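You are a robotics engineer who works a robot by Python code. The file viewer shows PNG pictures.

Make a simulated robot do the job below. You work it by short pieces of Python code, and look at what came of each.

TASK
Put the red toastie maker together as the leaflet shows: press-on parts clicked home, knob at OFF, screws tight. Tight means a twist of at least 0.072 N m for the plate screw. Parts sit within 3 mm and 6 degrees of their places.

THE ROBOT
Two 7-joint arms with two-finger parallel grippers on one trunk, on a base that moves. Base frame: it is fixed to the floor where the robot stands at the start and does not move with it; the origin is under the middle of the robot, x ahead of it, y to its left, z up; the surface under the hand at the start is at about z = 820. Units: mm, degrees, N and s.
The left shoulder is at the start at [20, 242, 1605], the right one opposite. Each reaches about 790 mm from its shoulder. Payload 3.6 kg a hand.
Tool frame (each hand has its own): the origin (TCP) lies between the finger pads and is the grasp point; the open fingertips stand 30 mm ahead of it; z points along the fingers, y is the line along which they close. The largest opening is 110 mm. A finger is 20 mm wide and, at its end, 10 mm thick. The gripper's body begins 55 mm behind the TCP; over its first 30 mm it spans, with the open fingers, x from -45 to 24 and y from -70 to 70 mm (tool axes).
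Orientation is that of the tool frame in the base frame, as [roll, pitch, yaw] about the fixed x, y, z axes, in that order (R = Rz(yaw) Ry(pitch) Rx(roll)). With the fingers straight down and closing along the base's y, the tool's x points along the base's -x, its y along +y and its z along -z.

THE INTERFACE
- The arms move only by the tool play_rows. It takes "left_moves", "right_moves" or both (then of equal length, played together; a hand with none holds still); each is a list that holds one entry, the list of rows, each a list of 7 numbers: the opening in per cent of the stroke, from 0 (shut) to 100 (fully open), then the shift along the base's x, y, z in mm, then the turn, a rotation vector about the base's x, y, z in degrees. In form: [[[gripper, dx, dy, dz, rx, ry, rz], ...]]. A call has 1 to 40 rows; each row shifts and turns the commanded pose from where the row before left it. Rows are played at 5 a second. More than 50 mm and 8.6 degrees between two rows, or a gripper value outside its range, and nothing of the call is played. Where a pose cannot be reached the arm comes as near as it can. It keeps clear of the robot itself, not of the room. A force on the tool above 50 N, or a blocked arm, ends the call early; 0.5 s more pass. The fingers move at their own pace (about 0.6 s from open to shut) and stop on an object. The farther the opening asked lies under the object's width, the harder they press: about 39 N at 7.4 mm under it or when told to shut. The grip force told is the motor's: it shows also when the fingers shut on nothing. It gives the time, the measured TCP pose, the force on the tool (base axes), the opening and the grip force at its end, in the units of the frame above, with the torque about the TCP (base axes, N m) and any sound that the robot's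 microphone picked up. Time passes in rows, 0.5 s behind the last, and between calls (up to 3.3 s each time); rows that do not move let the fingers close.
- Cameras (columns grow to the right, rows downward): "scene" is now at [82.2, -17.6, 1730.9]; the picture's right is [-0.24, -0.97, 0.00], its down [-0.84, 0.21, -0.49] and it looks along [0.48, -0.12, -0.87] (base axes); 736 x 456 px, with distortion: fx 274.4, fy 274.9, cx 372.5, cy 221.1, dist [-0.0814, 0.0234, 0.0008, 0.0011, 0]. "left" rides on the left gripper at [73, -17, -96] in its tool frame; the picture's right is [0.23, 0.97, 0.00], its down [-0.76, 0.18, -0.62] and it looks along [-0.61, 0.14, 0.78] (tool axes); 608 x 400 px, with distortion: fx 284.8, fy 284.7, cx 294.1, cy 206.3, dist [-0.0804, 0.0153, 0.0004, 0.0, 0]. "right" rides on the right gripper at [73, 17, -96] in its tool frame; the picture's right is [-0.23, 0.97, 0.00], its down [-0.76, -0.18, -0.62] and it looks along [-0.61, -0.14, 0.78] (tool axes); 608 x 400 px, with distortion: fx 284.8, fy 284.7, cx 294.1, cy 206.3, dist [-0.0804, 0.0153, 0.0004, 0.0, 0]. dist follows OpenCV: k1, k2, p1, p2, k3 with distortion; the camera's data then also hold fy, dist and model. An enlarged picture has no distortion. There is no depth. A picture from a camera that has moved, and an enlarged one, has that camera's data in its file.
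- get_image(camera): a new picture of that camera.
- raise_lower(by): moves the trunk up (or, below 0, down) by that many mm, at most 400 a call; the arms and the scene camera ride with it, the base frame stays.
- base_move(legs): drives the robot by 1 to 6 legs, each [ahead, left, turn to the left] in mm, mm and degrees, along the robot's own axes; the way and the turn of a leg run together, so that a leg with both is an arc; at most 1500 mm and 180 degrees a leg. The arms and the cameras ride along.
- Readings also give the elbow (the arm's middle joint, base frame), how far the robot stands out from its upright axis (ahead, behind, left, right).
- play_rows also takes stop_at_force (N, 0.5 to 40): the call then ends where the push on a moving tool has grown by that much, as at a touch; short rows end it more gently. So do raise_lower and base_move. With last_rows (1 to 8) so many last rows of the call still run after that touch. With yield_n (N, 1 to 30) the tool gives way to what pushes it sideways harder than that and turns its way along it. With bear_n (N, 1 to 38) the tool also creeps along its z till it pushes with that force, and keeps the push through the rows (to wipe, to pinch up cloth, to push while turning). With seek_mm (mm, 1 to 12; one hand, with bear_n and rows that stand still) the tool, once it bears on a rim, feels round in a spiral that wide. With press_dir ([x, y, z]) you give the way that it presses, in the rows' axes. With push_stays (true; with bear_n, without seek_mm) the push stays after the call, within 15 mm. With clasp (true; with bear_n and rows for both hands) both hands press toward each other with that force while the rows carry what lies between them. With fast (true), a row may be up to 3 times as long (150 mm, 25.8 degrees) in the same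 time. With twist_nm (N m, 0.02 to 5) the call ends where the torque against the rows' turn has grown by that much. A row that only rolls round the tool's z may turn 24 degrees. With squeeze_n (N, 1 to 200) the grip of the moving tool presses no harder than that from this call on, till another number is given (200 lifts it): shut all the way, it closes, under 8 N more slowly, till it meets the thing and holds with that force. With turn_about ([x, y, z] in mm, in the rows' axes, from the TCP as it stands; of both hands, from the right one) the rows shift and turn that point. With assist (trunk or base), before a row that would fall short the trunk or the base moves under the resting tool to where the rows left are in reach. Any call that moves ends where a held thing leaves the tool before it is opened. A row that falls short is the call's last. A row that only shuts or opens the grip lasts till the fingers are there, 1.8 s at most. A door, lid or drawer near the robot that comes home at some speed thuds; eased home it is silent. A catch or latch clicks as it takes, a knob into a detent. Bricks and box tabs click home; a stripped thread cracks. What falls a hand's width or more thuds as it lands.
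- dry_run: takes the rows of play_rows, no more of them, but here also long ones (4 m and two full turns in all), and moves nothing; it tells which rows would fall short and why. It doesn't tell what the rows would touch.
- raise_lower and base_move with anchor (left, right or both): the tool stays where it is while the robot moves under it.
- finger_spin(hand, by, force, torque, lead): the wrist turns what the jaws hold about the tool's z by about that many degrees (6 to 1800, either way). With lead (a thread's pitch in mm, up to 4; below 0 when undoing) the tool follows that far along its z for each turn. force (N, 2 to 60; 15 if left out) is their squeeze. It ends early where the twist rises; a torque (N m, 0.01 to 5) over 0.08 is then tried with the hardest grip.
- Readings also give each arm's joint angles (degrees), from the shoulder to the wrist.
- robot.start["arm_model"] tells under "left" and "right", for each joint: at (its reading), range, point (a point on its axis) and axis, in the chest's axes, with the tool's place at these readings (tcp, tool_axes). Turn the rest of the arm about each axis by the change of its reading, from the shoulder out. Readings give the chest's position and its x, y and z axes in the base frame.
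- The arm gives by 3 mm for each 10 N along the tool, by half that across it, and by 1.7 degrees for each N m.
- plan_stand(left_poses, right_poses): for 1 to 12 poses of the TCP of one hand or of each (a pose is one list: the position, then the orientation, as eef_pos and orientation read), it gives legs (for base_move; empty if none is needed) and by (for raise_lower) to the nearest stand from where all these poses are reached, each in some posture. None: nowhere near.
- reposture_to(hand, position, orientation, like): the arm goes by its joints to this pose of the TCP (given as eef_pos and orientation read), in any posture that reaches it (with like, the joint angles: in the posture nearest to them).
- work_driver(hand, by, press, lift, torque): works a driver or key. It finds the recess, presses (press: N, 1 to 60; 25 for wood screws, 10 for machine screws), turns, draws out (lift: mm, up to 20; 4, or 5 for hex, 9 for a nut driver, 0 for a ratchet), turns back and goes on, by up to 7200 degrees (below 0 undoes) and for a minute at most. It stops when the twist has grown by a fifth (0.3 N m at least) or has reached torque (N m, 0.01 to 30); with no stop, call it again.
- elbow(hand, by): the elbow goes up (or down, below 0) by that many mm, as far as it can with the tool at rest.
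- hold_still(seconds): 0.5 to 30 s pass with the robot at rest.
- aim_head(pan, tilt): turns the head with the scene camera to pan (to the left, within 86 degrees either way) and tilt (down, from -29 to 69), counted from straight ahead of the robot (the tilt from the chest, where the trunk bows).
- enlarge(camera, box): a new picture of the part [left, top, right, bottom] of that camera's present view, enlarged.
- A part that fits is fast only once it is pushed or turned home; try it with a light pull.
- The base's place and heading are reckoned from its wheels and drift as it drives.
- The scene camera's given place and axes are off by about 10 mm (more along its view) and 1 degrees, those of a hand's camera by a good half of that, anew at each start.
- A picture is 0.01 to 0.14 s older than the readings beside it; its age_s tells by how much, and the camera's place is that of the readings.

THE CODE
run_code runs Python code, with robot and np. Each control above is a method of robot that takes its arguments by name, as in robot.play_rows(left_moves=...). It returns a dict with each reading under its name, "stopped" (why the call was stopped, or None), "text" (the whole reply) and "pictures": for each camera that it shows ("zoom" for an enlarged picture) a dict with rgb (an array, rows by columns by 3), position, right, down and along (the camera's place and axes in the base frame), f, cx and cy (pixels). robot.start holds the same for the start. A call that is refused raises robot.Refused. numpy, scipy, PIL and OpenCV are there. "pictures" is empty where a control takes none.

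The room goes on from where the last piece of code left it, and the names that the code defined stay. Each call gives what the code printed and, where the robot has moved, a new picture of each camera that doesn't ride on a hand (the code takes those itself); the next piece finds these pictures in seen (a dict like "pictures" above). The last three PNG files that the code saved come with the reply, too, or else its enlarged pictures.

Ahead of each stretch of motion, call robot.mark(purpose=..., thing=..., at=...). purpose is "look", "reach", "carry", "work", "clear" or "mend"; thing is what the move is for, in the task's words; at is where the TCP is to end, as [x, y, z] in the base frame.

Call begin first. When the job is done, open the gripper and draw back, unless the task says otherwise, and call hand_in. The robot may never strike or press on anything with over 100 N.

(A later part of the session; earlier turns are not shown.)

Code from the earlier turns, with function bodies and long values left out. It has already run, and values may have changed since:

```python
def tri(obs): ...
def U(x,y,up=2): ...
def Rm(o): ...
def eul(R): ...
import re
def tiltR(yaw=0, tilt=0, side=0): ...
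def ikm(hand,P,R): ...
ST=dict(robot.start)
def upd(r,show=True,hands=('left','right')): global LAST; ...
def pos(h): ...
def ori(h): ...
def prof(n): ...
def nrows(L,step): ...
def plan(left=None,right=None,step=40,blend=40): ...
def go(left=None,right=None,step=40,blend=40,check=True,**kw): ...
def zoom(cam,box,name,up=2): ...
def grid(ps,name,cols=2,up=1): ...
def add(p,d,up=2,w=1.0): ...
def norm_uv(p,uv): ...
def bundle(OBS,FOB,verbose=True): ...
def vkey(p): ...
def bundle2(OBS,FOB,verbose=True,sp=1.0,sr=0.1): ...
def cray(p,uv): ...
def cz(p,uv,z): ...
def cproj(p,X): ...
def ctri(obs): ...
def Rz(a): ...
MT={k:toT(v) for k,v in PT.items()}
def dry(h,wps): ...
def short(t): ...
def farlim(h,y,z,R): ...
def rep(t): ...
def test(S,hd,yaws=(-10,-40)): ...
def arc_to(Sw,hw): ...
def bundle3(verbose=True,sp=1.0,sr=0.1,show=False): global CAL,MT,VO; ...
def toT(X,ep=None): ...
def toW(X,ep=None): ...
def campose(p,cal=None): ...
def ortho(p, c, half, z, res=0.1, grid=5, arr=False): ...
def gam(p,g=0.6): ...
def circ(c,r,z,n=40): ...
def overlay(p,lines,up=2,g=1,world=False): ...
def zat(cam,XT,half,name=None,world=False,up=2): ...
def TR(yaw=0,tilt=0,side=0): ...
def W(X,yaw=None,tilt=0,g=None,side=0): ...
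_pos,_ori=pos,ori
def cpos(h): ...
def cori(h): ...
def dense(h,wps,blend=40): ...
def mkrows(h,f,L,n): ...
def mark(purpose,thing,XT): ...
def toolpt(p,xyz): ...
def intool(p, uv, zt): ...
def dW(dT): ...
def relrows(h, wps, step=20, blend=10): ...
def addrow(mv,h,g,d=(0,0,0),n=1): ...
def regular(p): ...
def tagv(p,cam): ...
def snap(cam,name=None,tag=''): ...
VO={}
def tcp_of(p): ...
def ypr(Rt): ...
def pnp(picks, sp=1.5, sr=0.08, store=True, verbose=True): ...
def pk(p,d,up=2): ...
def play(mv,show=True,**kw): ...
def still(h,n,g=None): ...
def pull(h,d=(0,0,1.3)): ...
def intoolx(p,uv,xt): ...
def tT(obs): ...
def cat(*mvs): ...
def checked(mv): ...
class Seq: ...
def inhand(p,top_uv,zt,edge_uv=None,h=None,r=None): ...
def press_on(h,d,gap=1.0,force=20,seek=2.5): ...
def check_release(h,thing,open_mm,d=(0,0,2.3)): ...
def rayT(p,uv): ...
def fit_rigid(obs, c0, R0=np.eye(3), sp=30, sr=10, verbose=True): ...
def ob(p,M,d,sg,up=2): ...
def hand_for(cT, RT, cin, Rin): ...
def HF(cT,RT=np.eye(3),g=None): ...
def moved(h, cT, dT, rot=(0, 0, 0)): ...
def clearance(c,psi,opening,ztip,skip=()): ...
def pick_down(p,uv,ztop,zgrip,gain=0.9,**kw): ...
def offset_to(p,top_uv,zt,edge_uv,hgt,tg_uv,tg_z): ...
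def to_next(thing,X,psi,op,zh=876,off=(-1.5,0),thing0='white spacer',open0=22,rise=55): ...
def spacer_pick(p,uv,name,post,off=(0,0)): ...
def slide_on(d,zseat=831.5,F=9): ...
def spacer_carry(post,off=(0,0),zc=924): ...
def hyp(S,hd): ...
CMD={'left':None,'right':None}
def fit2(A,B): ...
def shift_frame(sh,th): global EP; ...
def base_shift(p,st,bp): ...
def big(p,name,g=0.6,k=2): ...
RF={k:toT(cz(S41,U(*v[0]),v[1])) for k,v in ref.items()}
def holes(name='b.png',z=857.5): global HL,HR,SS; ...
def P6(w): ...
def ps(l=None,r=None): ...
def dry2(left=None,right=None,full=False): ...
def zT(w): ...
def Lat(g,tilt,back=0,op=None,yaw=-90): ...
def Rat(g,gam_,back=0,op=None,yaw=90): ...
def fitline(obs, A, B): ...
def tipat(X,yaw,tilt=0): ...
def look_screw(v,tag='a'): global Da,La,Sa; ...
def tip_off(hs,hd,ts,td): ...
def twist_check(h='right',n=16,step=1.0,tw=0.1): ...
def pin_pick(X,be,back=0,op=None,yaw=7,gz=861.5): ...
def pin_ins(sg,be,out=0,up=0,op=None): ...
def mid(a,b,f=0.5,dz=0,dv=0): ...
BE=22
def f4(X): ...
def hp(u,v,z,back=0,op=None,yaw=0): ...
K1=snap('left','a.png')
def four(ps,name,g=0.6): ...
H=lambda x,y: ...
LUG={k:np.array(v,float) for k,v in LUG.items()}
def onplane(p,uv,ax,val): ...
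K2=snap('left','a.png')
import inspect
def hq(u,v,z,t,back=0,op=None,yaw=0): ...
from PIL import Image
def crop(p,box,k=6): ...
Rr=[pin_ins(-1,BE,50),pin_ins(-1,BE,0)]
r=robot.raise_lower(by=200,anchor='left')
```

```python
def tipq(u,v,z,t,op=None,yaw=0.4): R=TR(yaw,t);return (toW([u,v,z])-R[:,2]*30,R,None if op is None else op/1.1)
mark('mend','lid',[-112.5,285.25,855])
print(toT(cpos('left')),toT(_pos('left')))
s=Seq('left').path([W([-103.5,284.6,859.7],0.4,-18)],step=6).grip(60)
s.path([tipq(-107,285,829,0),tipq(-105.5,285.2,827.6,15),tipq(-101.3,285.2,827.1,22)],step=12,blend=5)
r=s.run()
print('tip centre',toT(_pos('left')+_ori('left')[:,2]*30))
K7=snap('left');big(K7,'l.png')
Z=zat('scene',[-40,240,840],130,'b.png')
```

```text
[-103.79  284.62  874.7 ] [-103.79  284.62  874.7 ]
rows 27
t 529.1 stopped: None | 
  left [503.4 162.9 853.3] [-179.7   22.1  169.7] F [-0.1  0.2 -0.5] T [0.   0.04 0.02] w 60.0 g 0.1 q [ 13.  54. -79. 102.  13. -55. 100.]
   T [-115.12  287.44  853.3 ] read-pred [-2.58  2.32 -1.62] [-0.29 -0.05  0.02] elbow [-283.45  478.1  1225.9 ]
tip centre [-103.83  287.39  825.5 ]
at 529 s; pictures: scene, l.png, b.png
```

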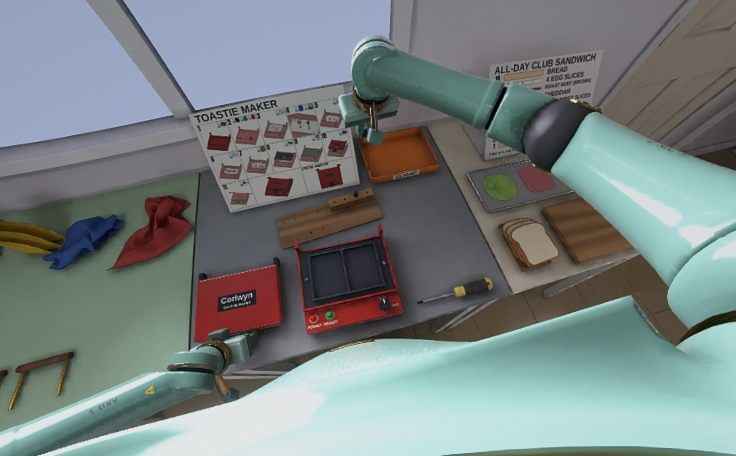

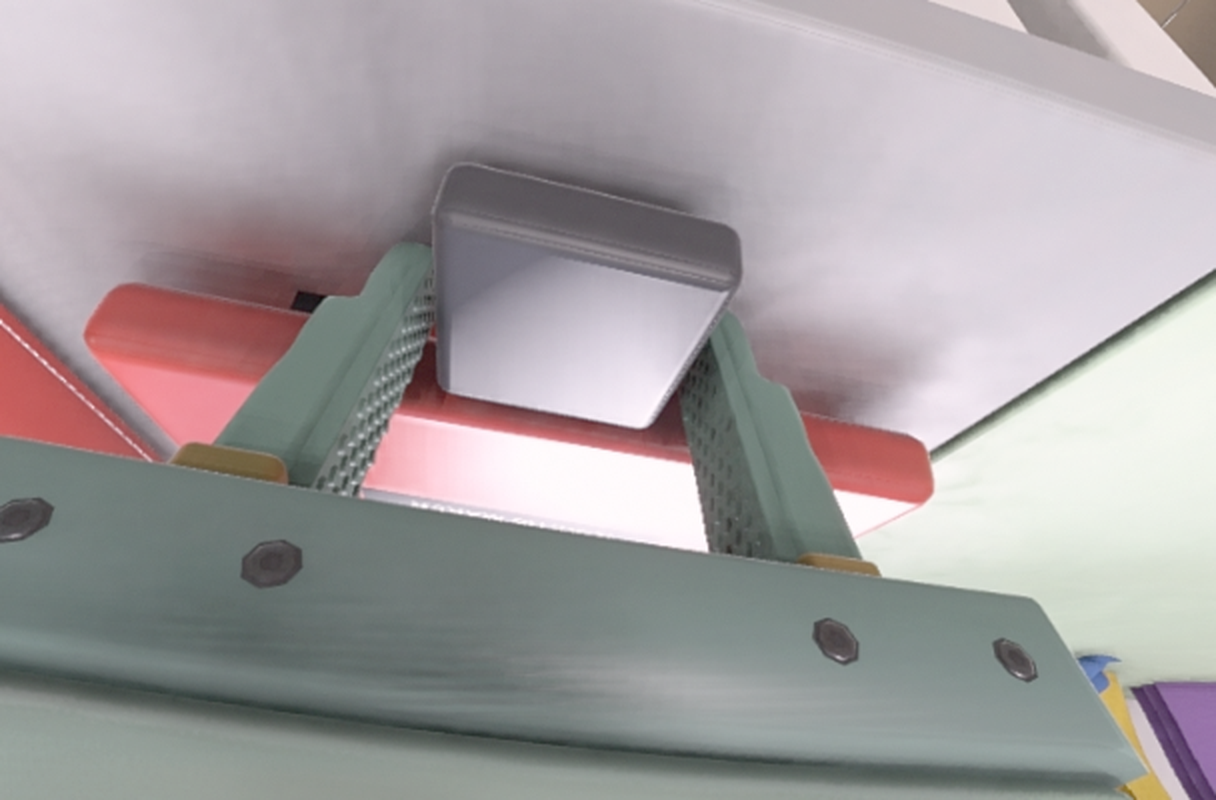

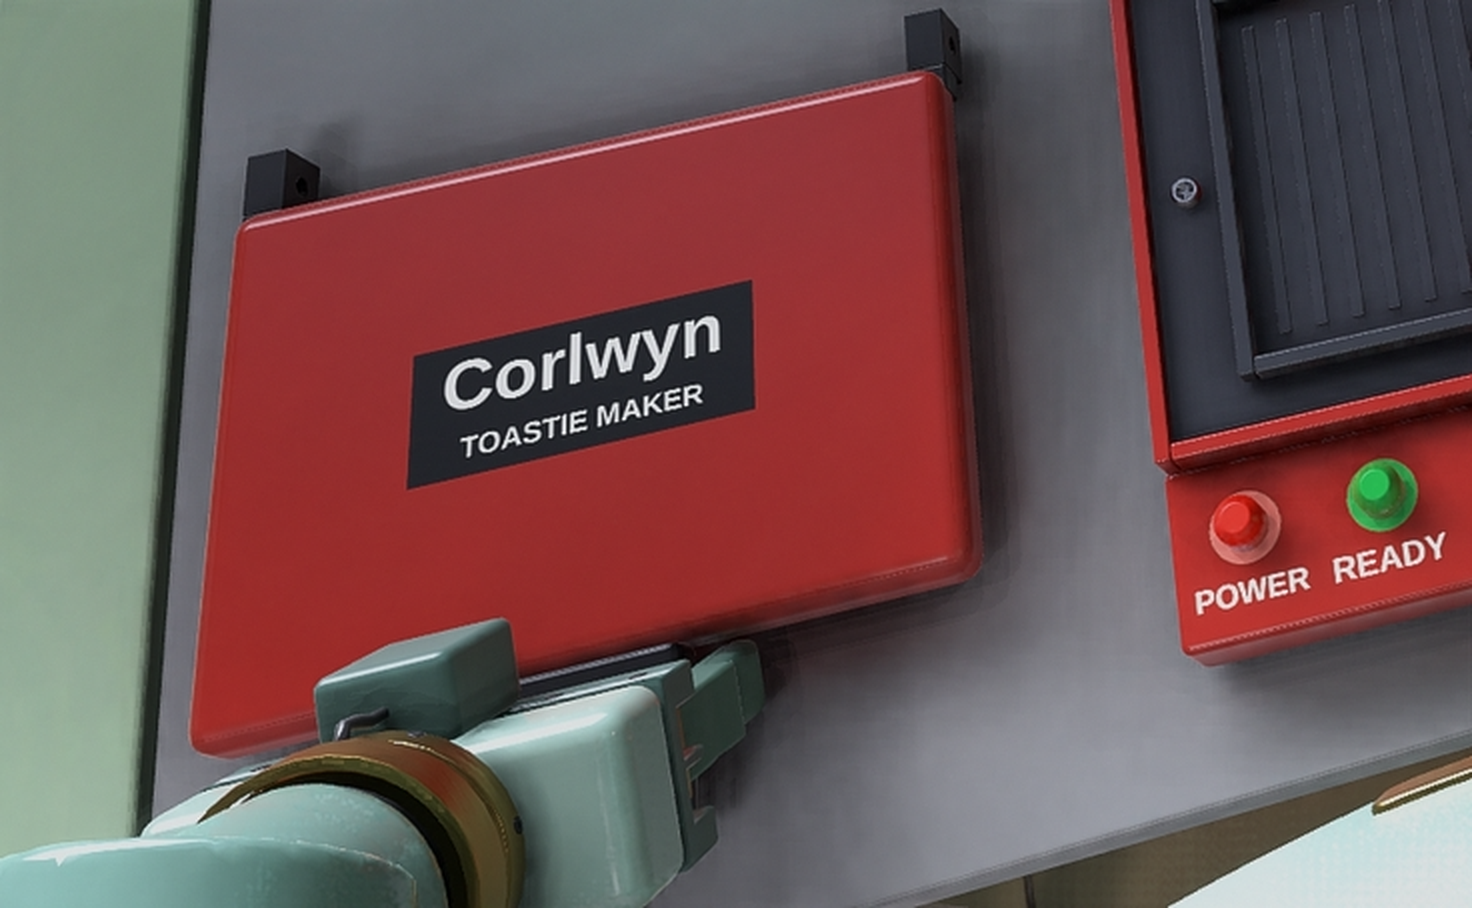

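```python
def boxl(u0,u1,v0,v1,z0,z1):
    L=[]
    for z in(z0,z1): L.append([[u0,v0,z],[u1,v0,z],[u1,v1,z],[u0,v1,z],[u0,v0,z]])
    for u,v in((u0,v0),(u1,v0),(u1,v1),(u0,v1)): L.append([[u,v,z0],[u,v,z1]])
    return L
def dens(L,n=8): 
    L=np.array(L,float);return np.vstack([np.linspace(a,b,n) for a,b in zip(L[:-1],L[1:])])
ML=[dens(l) for l in boxl(-147.5,-95,259.7,309.5,835,849)+boxl(-94,-60,178,391,832,854)]
def fing(p,w):
    L=[]
    for sg in(-1,1):
        q=np.array([[10,sg*w/2,-10],[10,sg*w/2,30],[-10,sg*w/2,30],[-10,sg*w/2,-10]]);L.append(toT(p['P']+q@p['R'].T))
    return L
Image.fromarray(overlay(K7,ML+fing(K7,60),3,0.6)['rgb']).crop((0,150,1824,900)).save('a.png')
Image.fromarray(overlay(K2,ML+fing(K2,60),3,0.6)['rgb']).crop((0,150,1824,900)).save('b.png')
Z=zat('scene',[-95,255,835],45,'c.png')
```

```text
at 529 s; pictures: a.png, b.png, c.png
```

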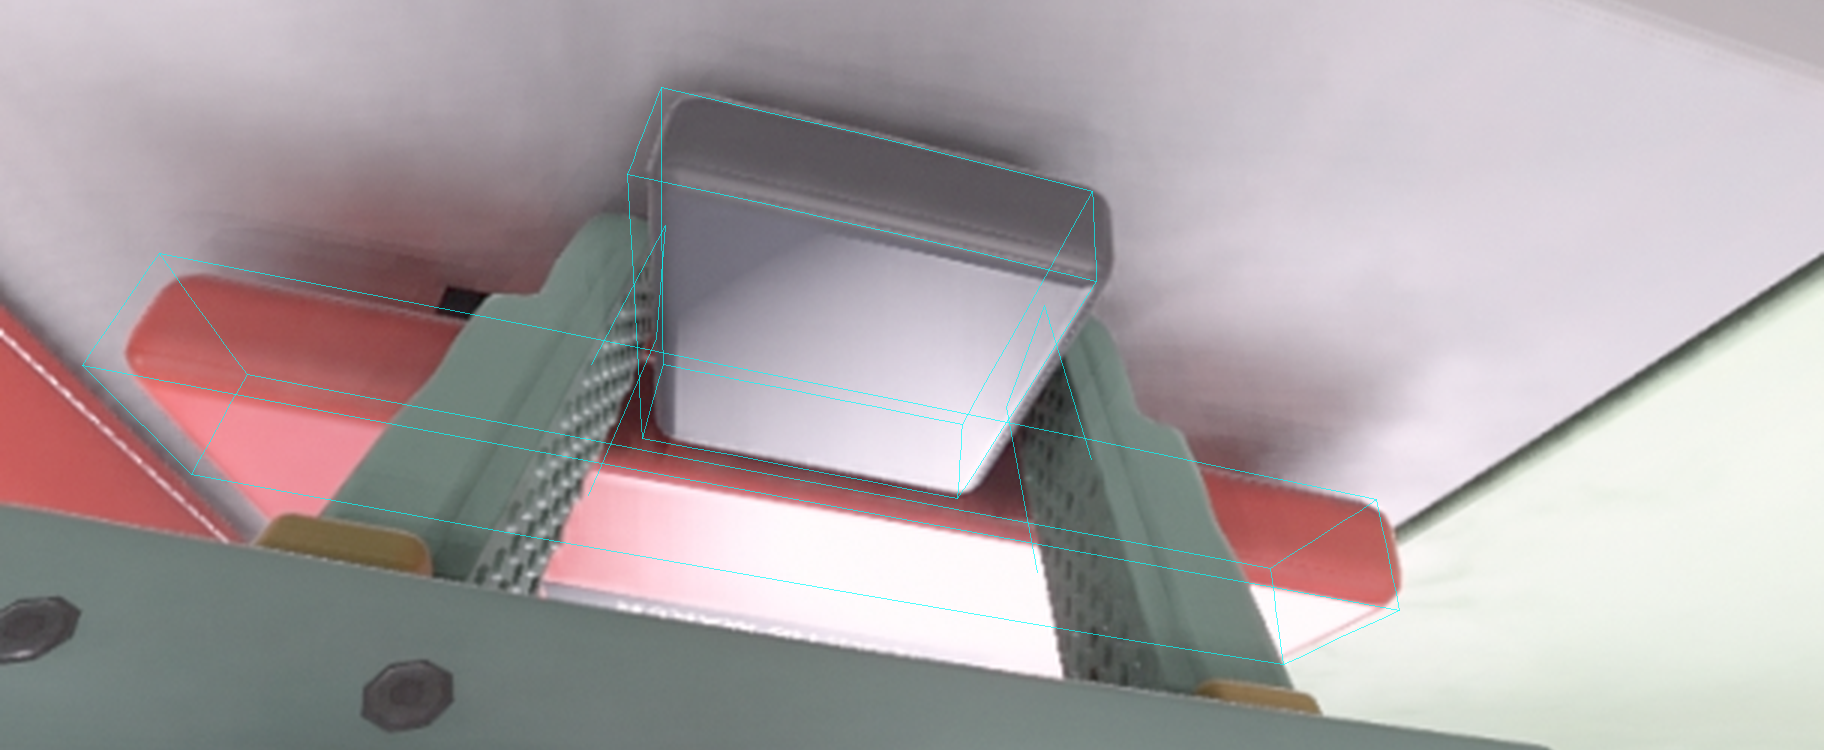

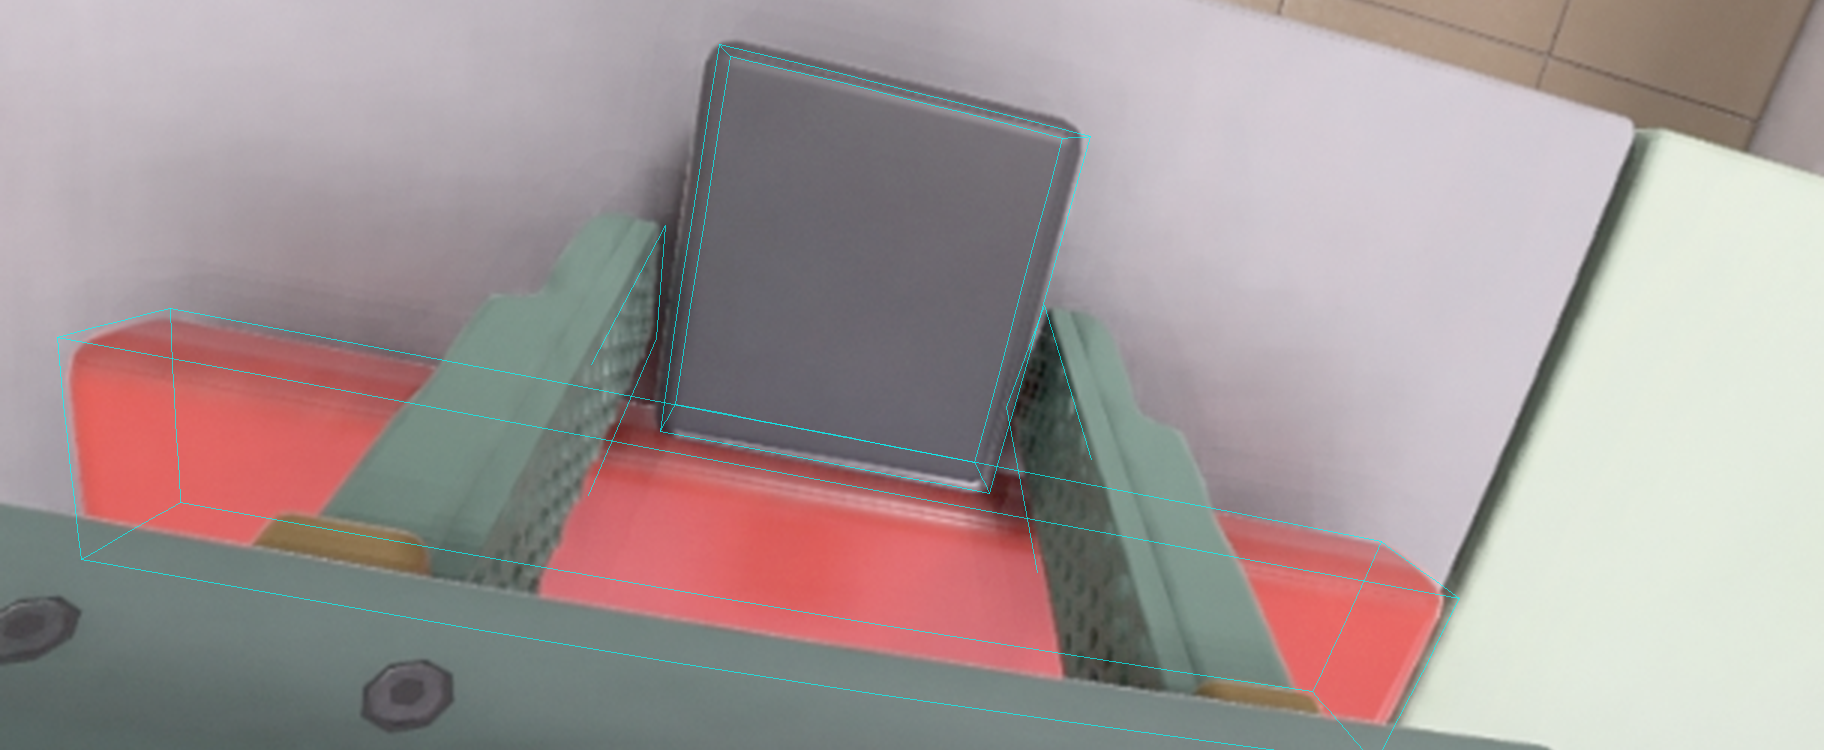

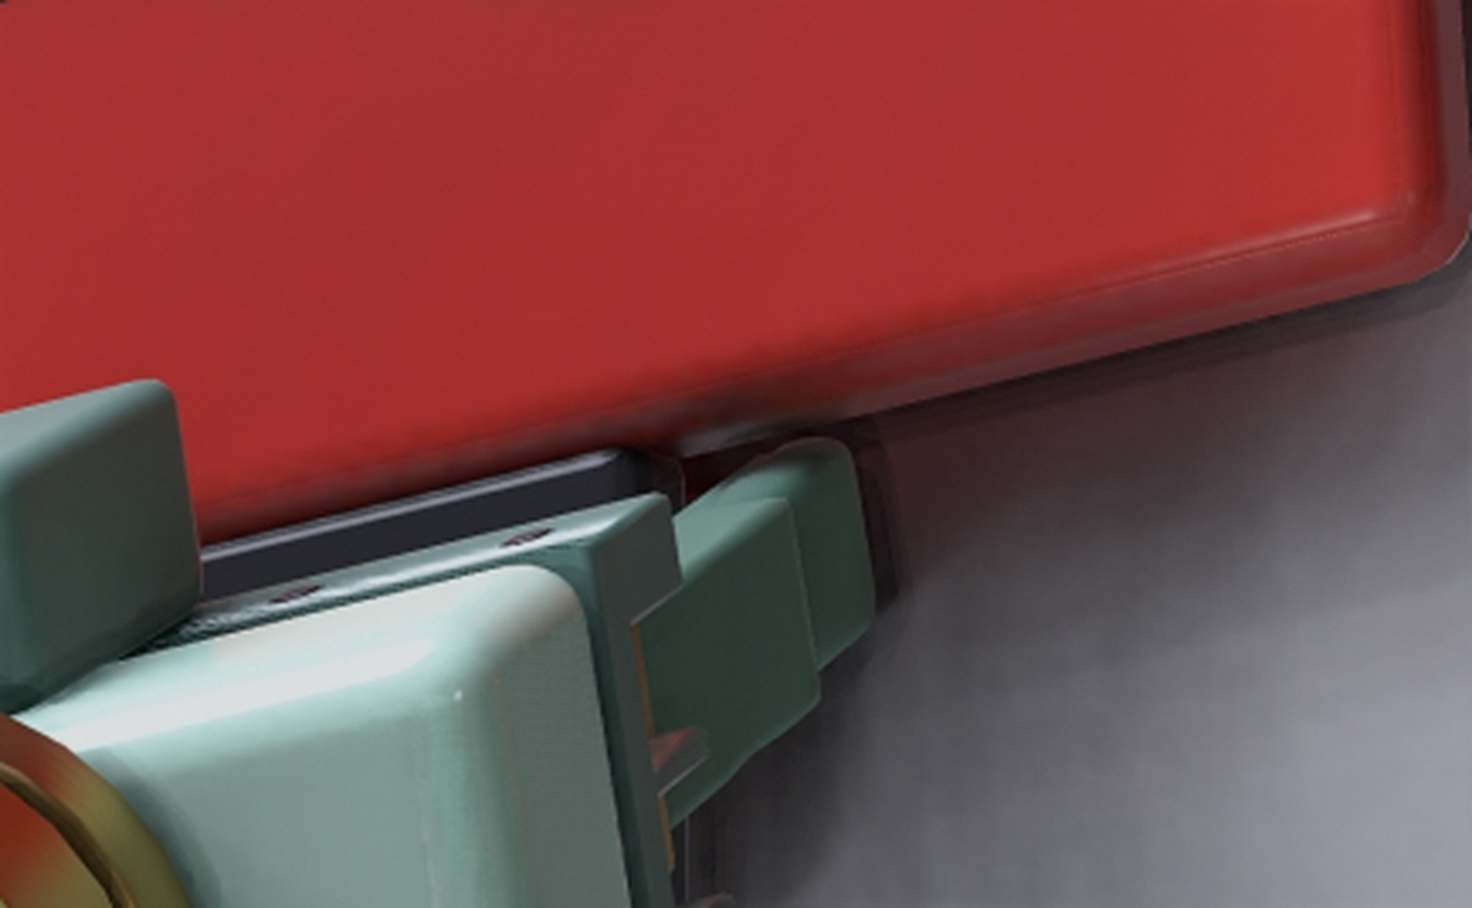

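```python
mark('reach','lid',[-111,287.4,853.5])
r=go(left=[(cpos('left')+dW([4,0,0.3]),cori('left'),None)],step=2)
r=Seq('left').grip(0).run()
K8=snap('left');SA=zat('scene',[-20,285,850],130)
LID1=(_pos('left').copy(),_ori('left').copy())
mark('carry','lid',[-111,287.4,873])
r=go(left=[(cpos('left')+dW([0,0,20]),cori('left'),None)],step=5)
K9=snap('left');SB=zat('scene',[-20,285,850],130)
def two(a,b,name,k=1):
    A=Image.fromarray(a['rgb']);B=Image.fromarray(b['rgb']);im=Image.new('RGB',(A.width*2,A.height));im.paste(A,(0,0));im.paste(B,(A.width,0));im.resize((int(im.width*k),int(im.height*k)),Image.LANCZOS).save(name)
two(K8,K9,'a.png',1.6);two(SA,SB,'b.png',1.35)
```

```text
t 530.1 stopped: None | 
  left [507.3 160.3 854.9] [-179.7   21.9  169.8] F [-2.1  1.1  0.5] T [0.01 0.1  0.05] w 60.0 g 0.1 q [ 13.  54. -79. 102.  14. -55.  99.]
   T [-110.8   285.62  854.9 ] read-pred [-2.26  0.5  -0.32] [-0.26  0.15  0.12] elbow [-281.73  477.11 1224.3 ]
rows 1
t 531.1 stopped: None | 
  left [507.7 160.4 854.6] [179.9  22.4 169.5] F [-1.2 -0.3 -0.4] T [ 0.03 -0.03  0.01] w 51.5 g 38.9 q [ 13.  54. -79. 102.  13. -56.  99.]
   T [-110.42  285.79  854.6 ] read-pred [-1.89  0.67 -0.62] [ 0.02 -0.41 -0.03] elbow [-283.12  480.1  1222.6 ]
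t 533.0 stopped: None | 
  left [507.2 159.2 874.7] [-179.7   21.9  169.8] F [-0.5  0.7 -6.3] T [0.08 0.69 0.04] w 51.5 g 39.1 q [ 15.  56. -80. 107.  16. -58. 100.]
   T [-110.69  284.52  874.7 ] read-pred [-2.15 -0.6  -0.52] [-0.26  0.15  0.12] elbow [-280.65  484.24 1238.  ]
at 533 s; pictures: scene, a.png, b.png
```

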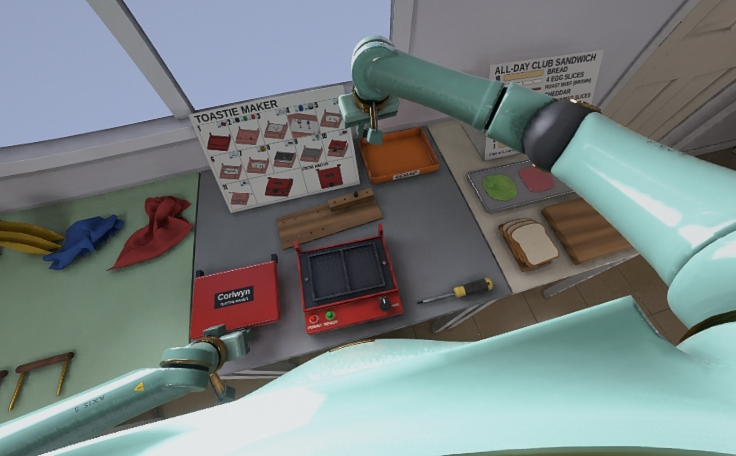

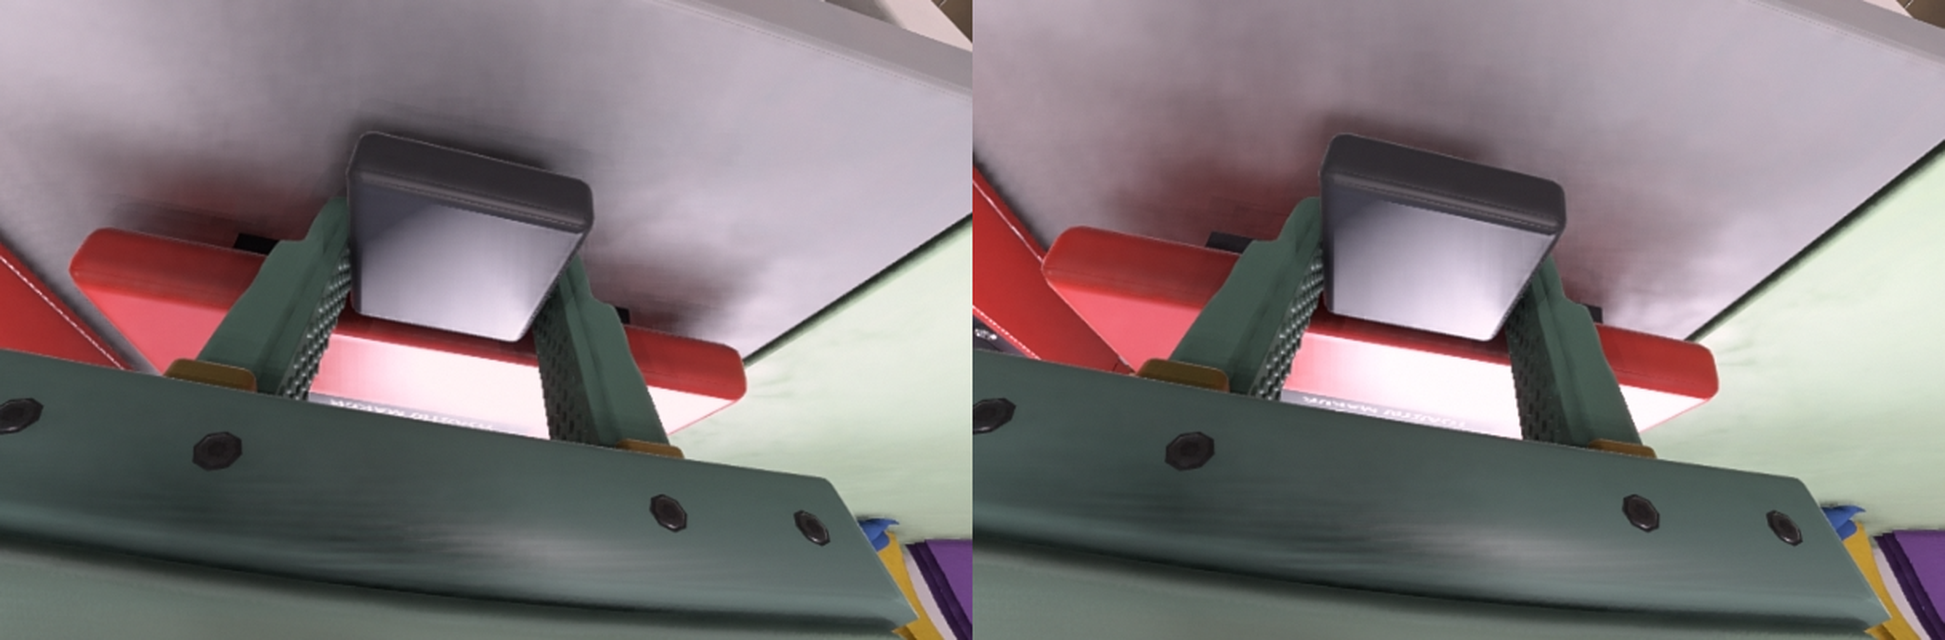

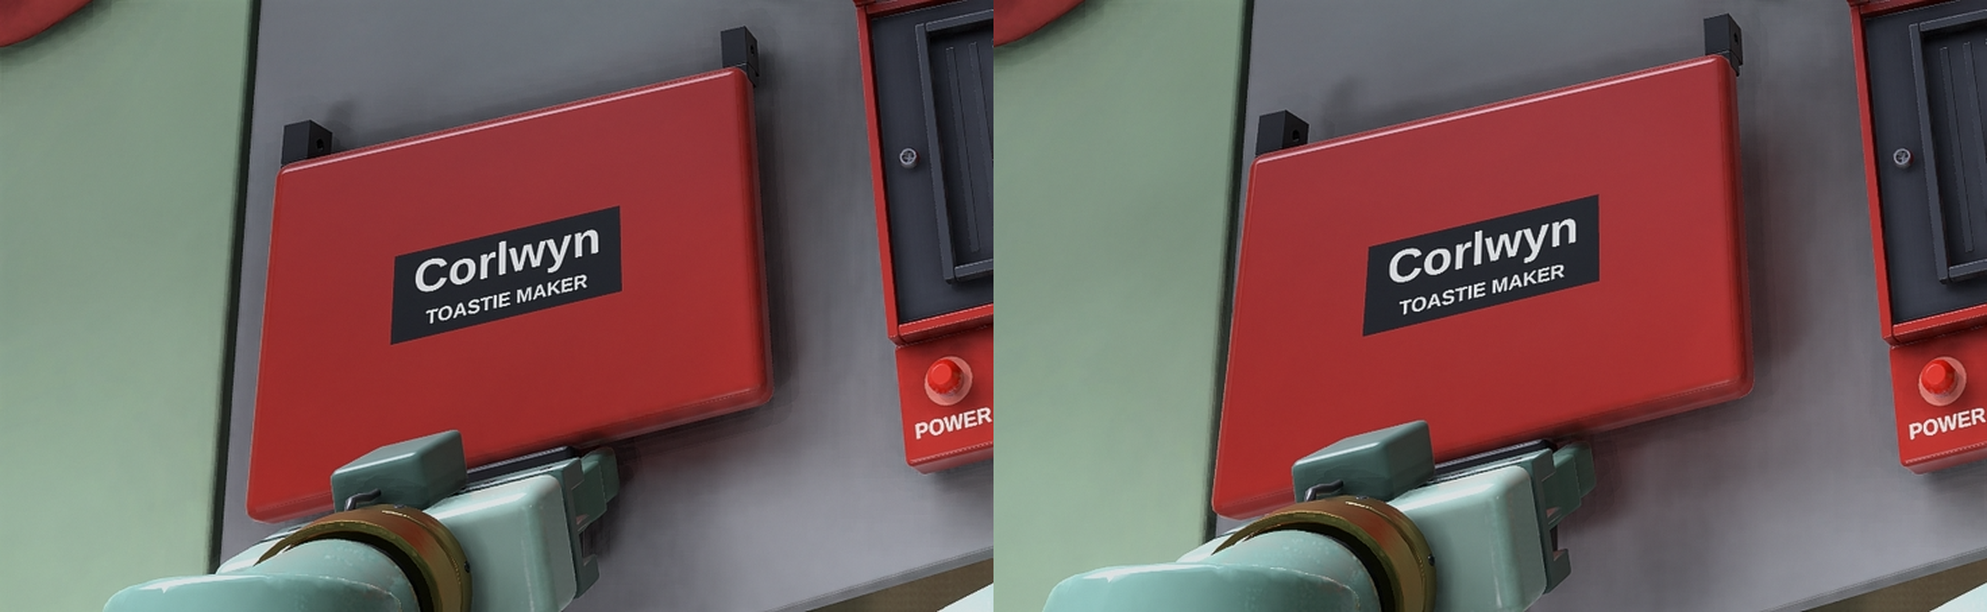

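```python
print(RF,LUG)
big(SA,'a.png',0.7);big(SB,'b.png',0.7)
for X in ([91,-200,1000],[91,-230,980],[70,-230,960],[60,-250,1000],[91,-200,950],[40,-220,950]):
    R=pin_ins(-1,BE)[1];w=(toW(X),R,None)
    c=(toW([91,-115,880])-w[0])@R-np.array([73,17,-96]);M=np.array([[-0.23,0.97,0],[-0.76,-0.18,-0.62],[-0.61,-0.14,0.78]]);c=M@c
    a=(cpos('right'),cori('right'),None)
    print(X,(c[:2]/c[2]*285+[294,206]).round(),c[2].round(),dry2(right=[mid(a,w),w])[:200])
```

```text
{'k': array([-108.21,  -78.01,  871.  ]), 'g': array([-101.39,   57.66,  868.  ]), 'l1': array([100.49, 119.59, 888.  ]), 'l2': array([ 99.77, 109.61, 888.  ]), 'wFL': array([-79.89, 118.78, 864.  ]), 'wFR': array([ -80.28, -119.4 ,  864.  ]), 'peg4': array([142.07, 149.75, 829.5 ]), 'peg5': array([146.09, 113.88, 829.8 ])} {'LBo': array([100., 120., 888.]), 'LBi': array([100., 110., 888.]), 'LFi': array([ 82., 110., 888.]), 'LFo': array([ 82., 120., 888.]), 'RBi': array([ 100., -110.,  888.]), 'RBo': array([ 100., -120.,  888.]), 'RFi': array([  82., -110.,  888.]), 'RFo': array([  82., -120.,  888.])}
[91, -200, 1000] [314. 187.] 267.0 every row is in reach
[91, -230, 980] [307. 149.] 264.0 every row is in reach
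[70, -230, 960] [326. 129.] 244.0 every row is in reach
[60, -250, 1000] [338. 141.] 287.0 every row is in reach
[91, -200, 950] [304. 154.] 224.0 every row is in reach
[40, -220, 950] [364. 121.] 227.0 every row is in reach
at 533 s; pictures: scene, a.png, b.png
```

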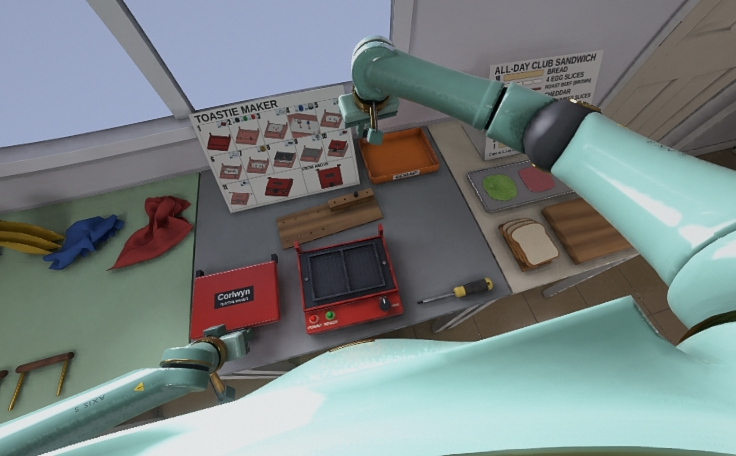

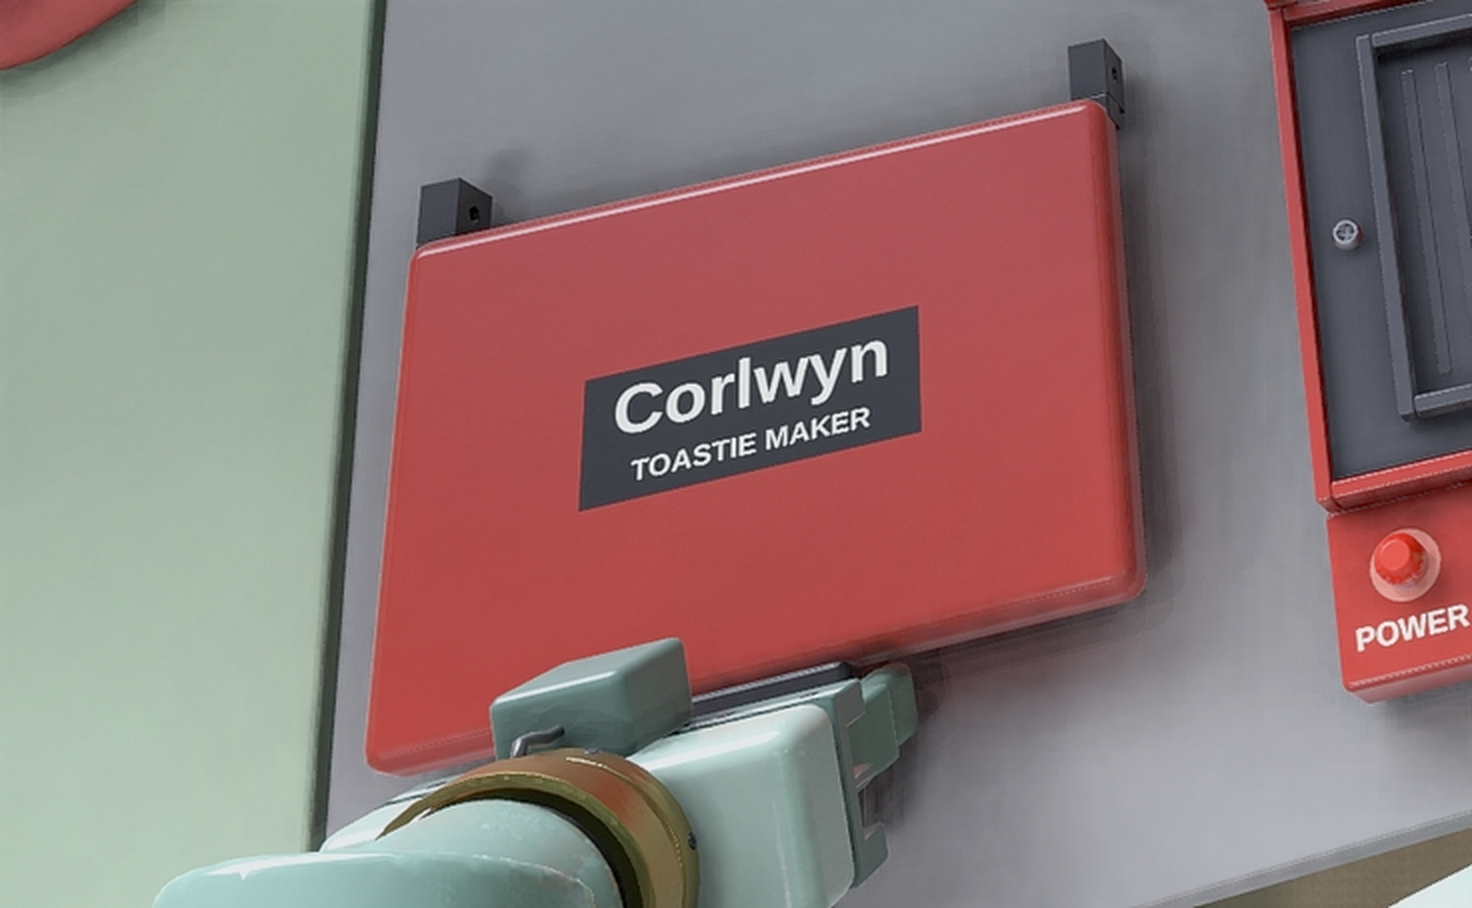

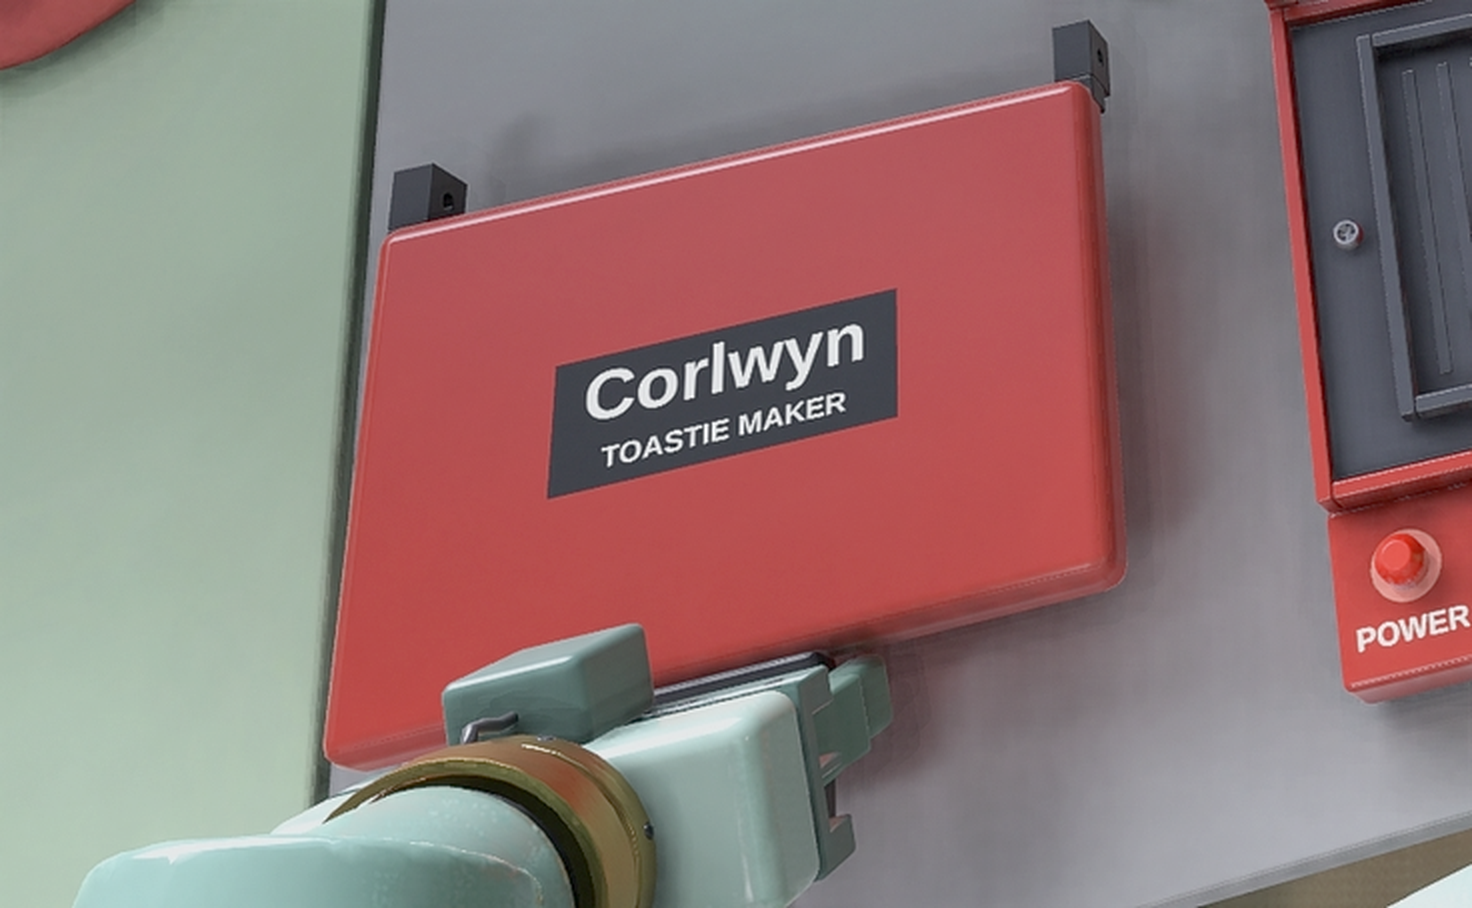

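```python
SC=zat('scene',[-10,0,865],135);big(SC,'a.png',0.7)
Image.fromarray(overlay(SC,[[v] for v in list(RF.values())+list(LUG.values())],2,0.7)['rgb']).save('b.png')
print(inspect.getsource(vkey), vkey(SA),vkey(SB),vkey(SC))
```

```text
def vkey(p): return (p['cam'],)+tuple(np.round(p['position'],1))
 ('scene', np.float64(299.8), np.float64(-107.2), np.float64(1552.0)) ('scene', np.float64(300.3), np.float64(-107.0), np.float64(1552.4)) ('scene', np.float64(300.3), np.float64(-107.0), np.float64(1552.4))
at 533 s; pictures: a.png, b.png
```

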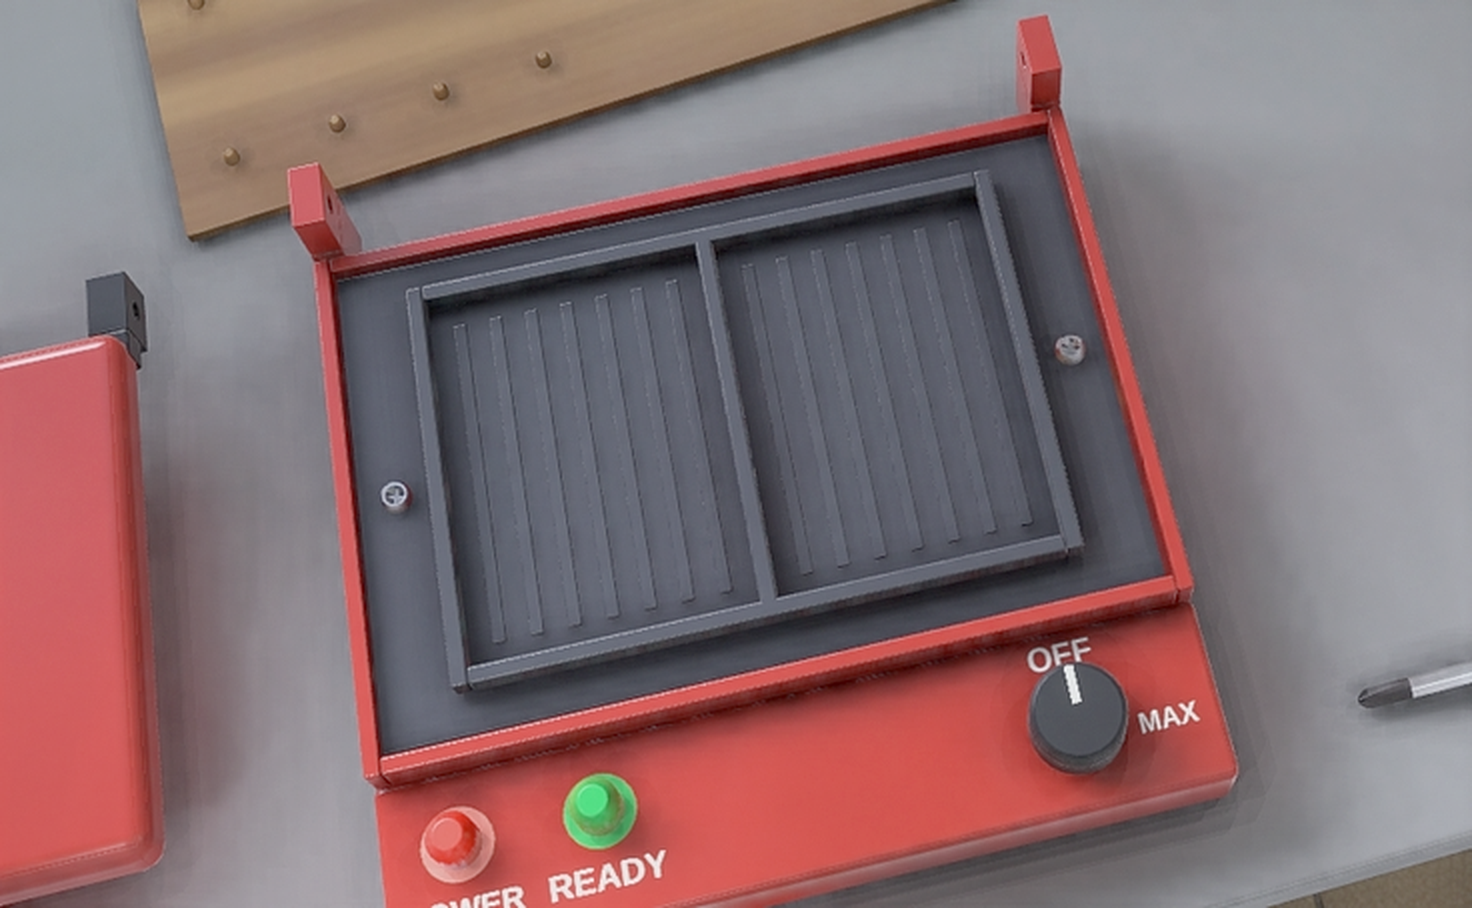

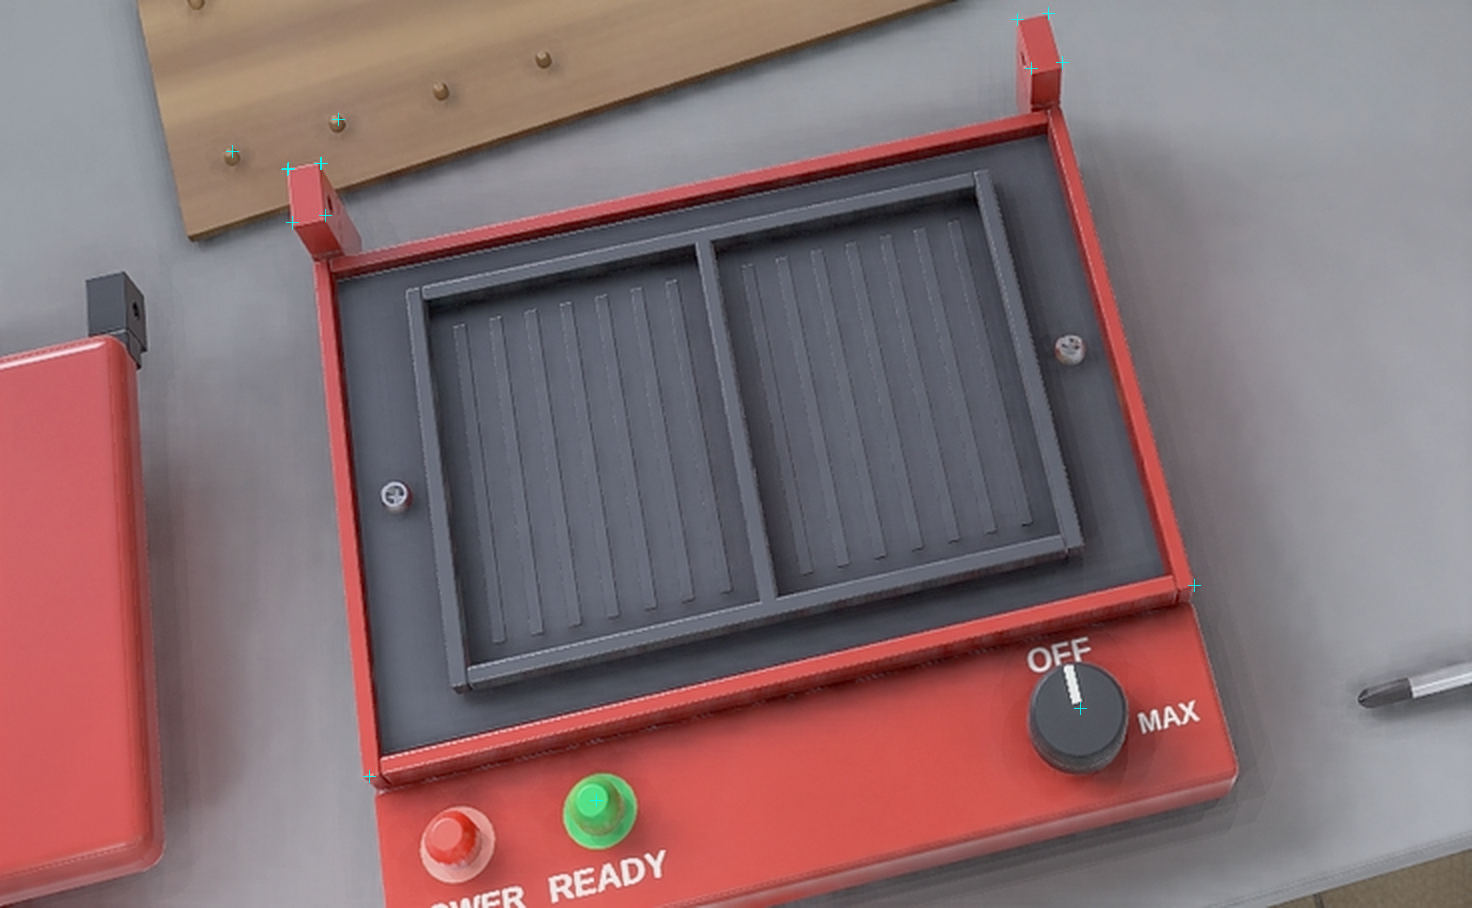

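```python
RA={**RF,**LUG}
def pk2(p,d,up=2): return [(p,RA[k],U(v[0],v[1],up)) for k,v in d.items()]
pnp(pk2(SC,{'LBo':(288,169),'LBi':(319,162.5),'LFo':(291.5,223),'RBo':(1046,15),'RBi':(1018,20.5),'RFo':(1060.5,65),'wFL':(366,777),'wFR':(1192,585.5),'k':(1079,710),'g':(592,799)}))
VO[vkey(SA)]=VO[vkey(SC)]
A={'lbo':(421.5,185.5),'lbi':(458,178),'rbi':(1069,45.5),'rbo':(1104,39),'a':(586,380),'b':(917.5,305.5),'c':(920.5,431.5),'d':(579,511.5)}
B={'lbo':(394.5,171),'lbi':(433,162.5),'rbi':(1052.5,26.5),'rbo':(1089,20),'a':(556,366.5),'b':(896,289),'c':(897.5,416.5),'d':(547,499)}
PA={k:onplane(SA,U(*v),2,845.9 if len(k)==3 else 854) for k,v in A.items()}
for k,v in PA.items(): print(k,v)
print('holes',onplane(SA,U(475,213),1,PA['lbi'][1]),onplane(SA,U(1114,76),1,PA['rbo'][1]))
LM={'lbo':[9.3,109,9.6],'lbi':[9.3,97,9.6],'rbi':[9.3,-97,9.6],'rbo':[9.3,-109,9.6],'a':[-70.9,50,17.7],'b':[-70.9,-50,17.7],'c':[-109.9,-50,17.7],'d':[-109.9,50,17.7]}
cA,RA_=fit_rigid(ob(SA,LM,A,0.3),[78,285,836.3],sp=5,sr=1)
cB,RB_=fit_rigid(ob(SB,LM,B,0.3),[78,285,850])
```

```text
pnp [-0.03 -0.    0.06 -0.35 -0.39  0.42] res [-1.1  0.5 -0.   0.4 -0.2 -0.4  0.7 -0.3 -1.   0.1  0.2 -1.   0.6 -0.5  0.2  0.5 -0.7 -0.3  1.1  0.8]
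lbo [ 88.61 395.72 845.9 ]
lbi [ 88.57 384.39 845.9 ]
rbi [ 90.43 189.12 845.9 ]
rbo [ 90.14 177.61 845.9 ]
a [  8.66 335.97 854.  ]
b [  9.3  236.65 854.  ]
c [-30.2 236.3 854. ]
d [-31.2  335.77 854.  ]
holes [ 80.31 384.39 834.79] [ 80.31 177.61 836.86]
rigid [ 78.69 285.32 839.39] rot [-0.45 -0.31  0.26] res [0.3 1.8 1.7 0.7 1.6 1.3 0.9 1.3]
rigid [ 78.18 285.1  855.16] rot [-0.87  0.99  0.29] res [0.2 0.5 1.  1.  0.6 0.7 0.2 0.7]
at 533 s; pictures: none, as the robot has not moved
```

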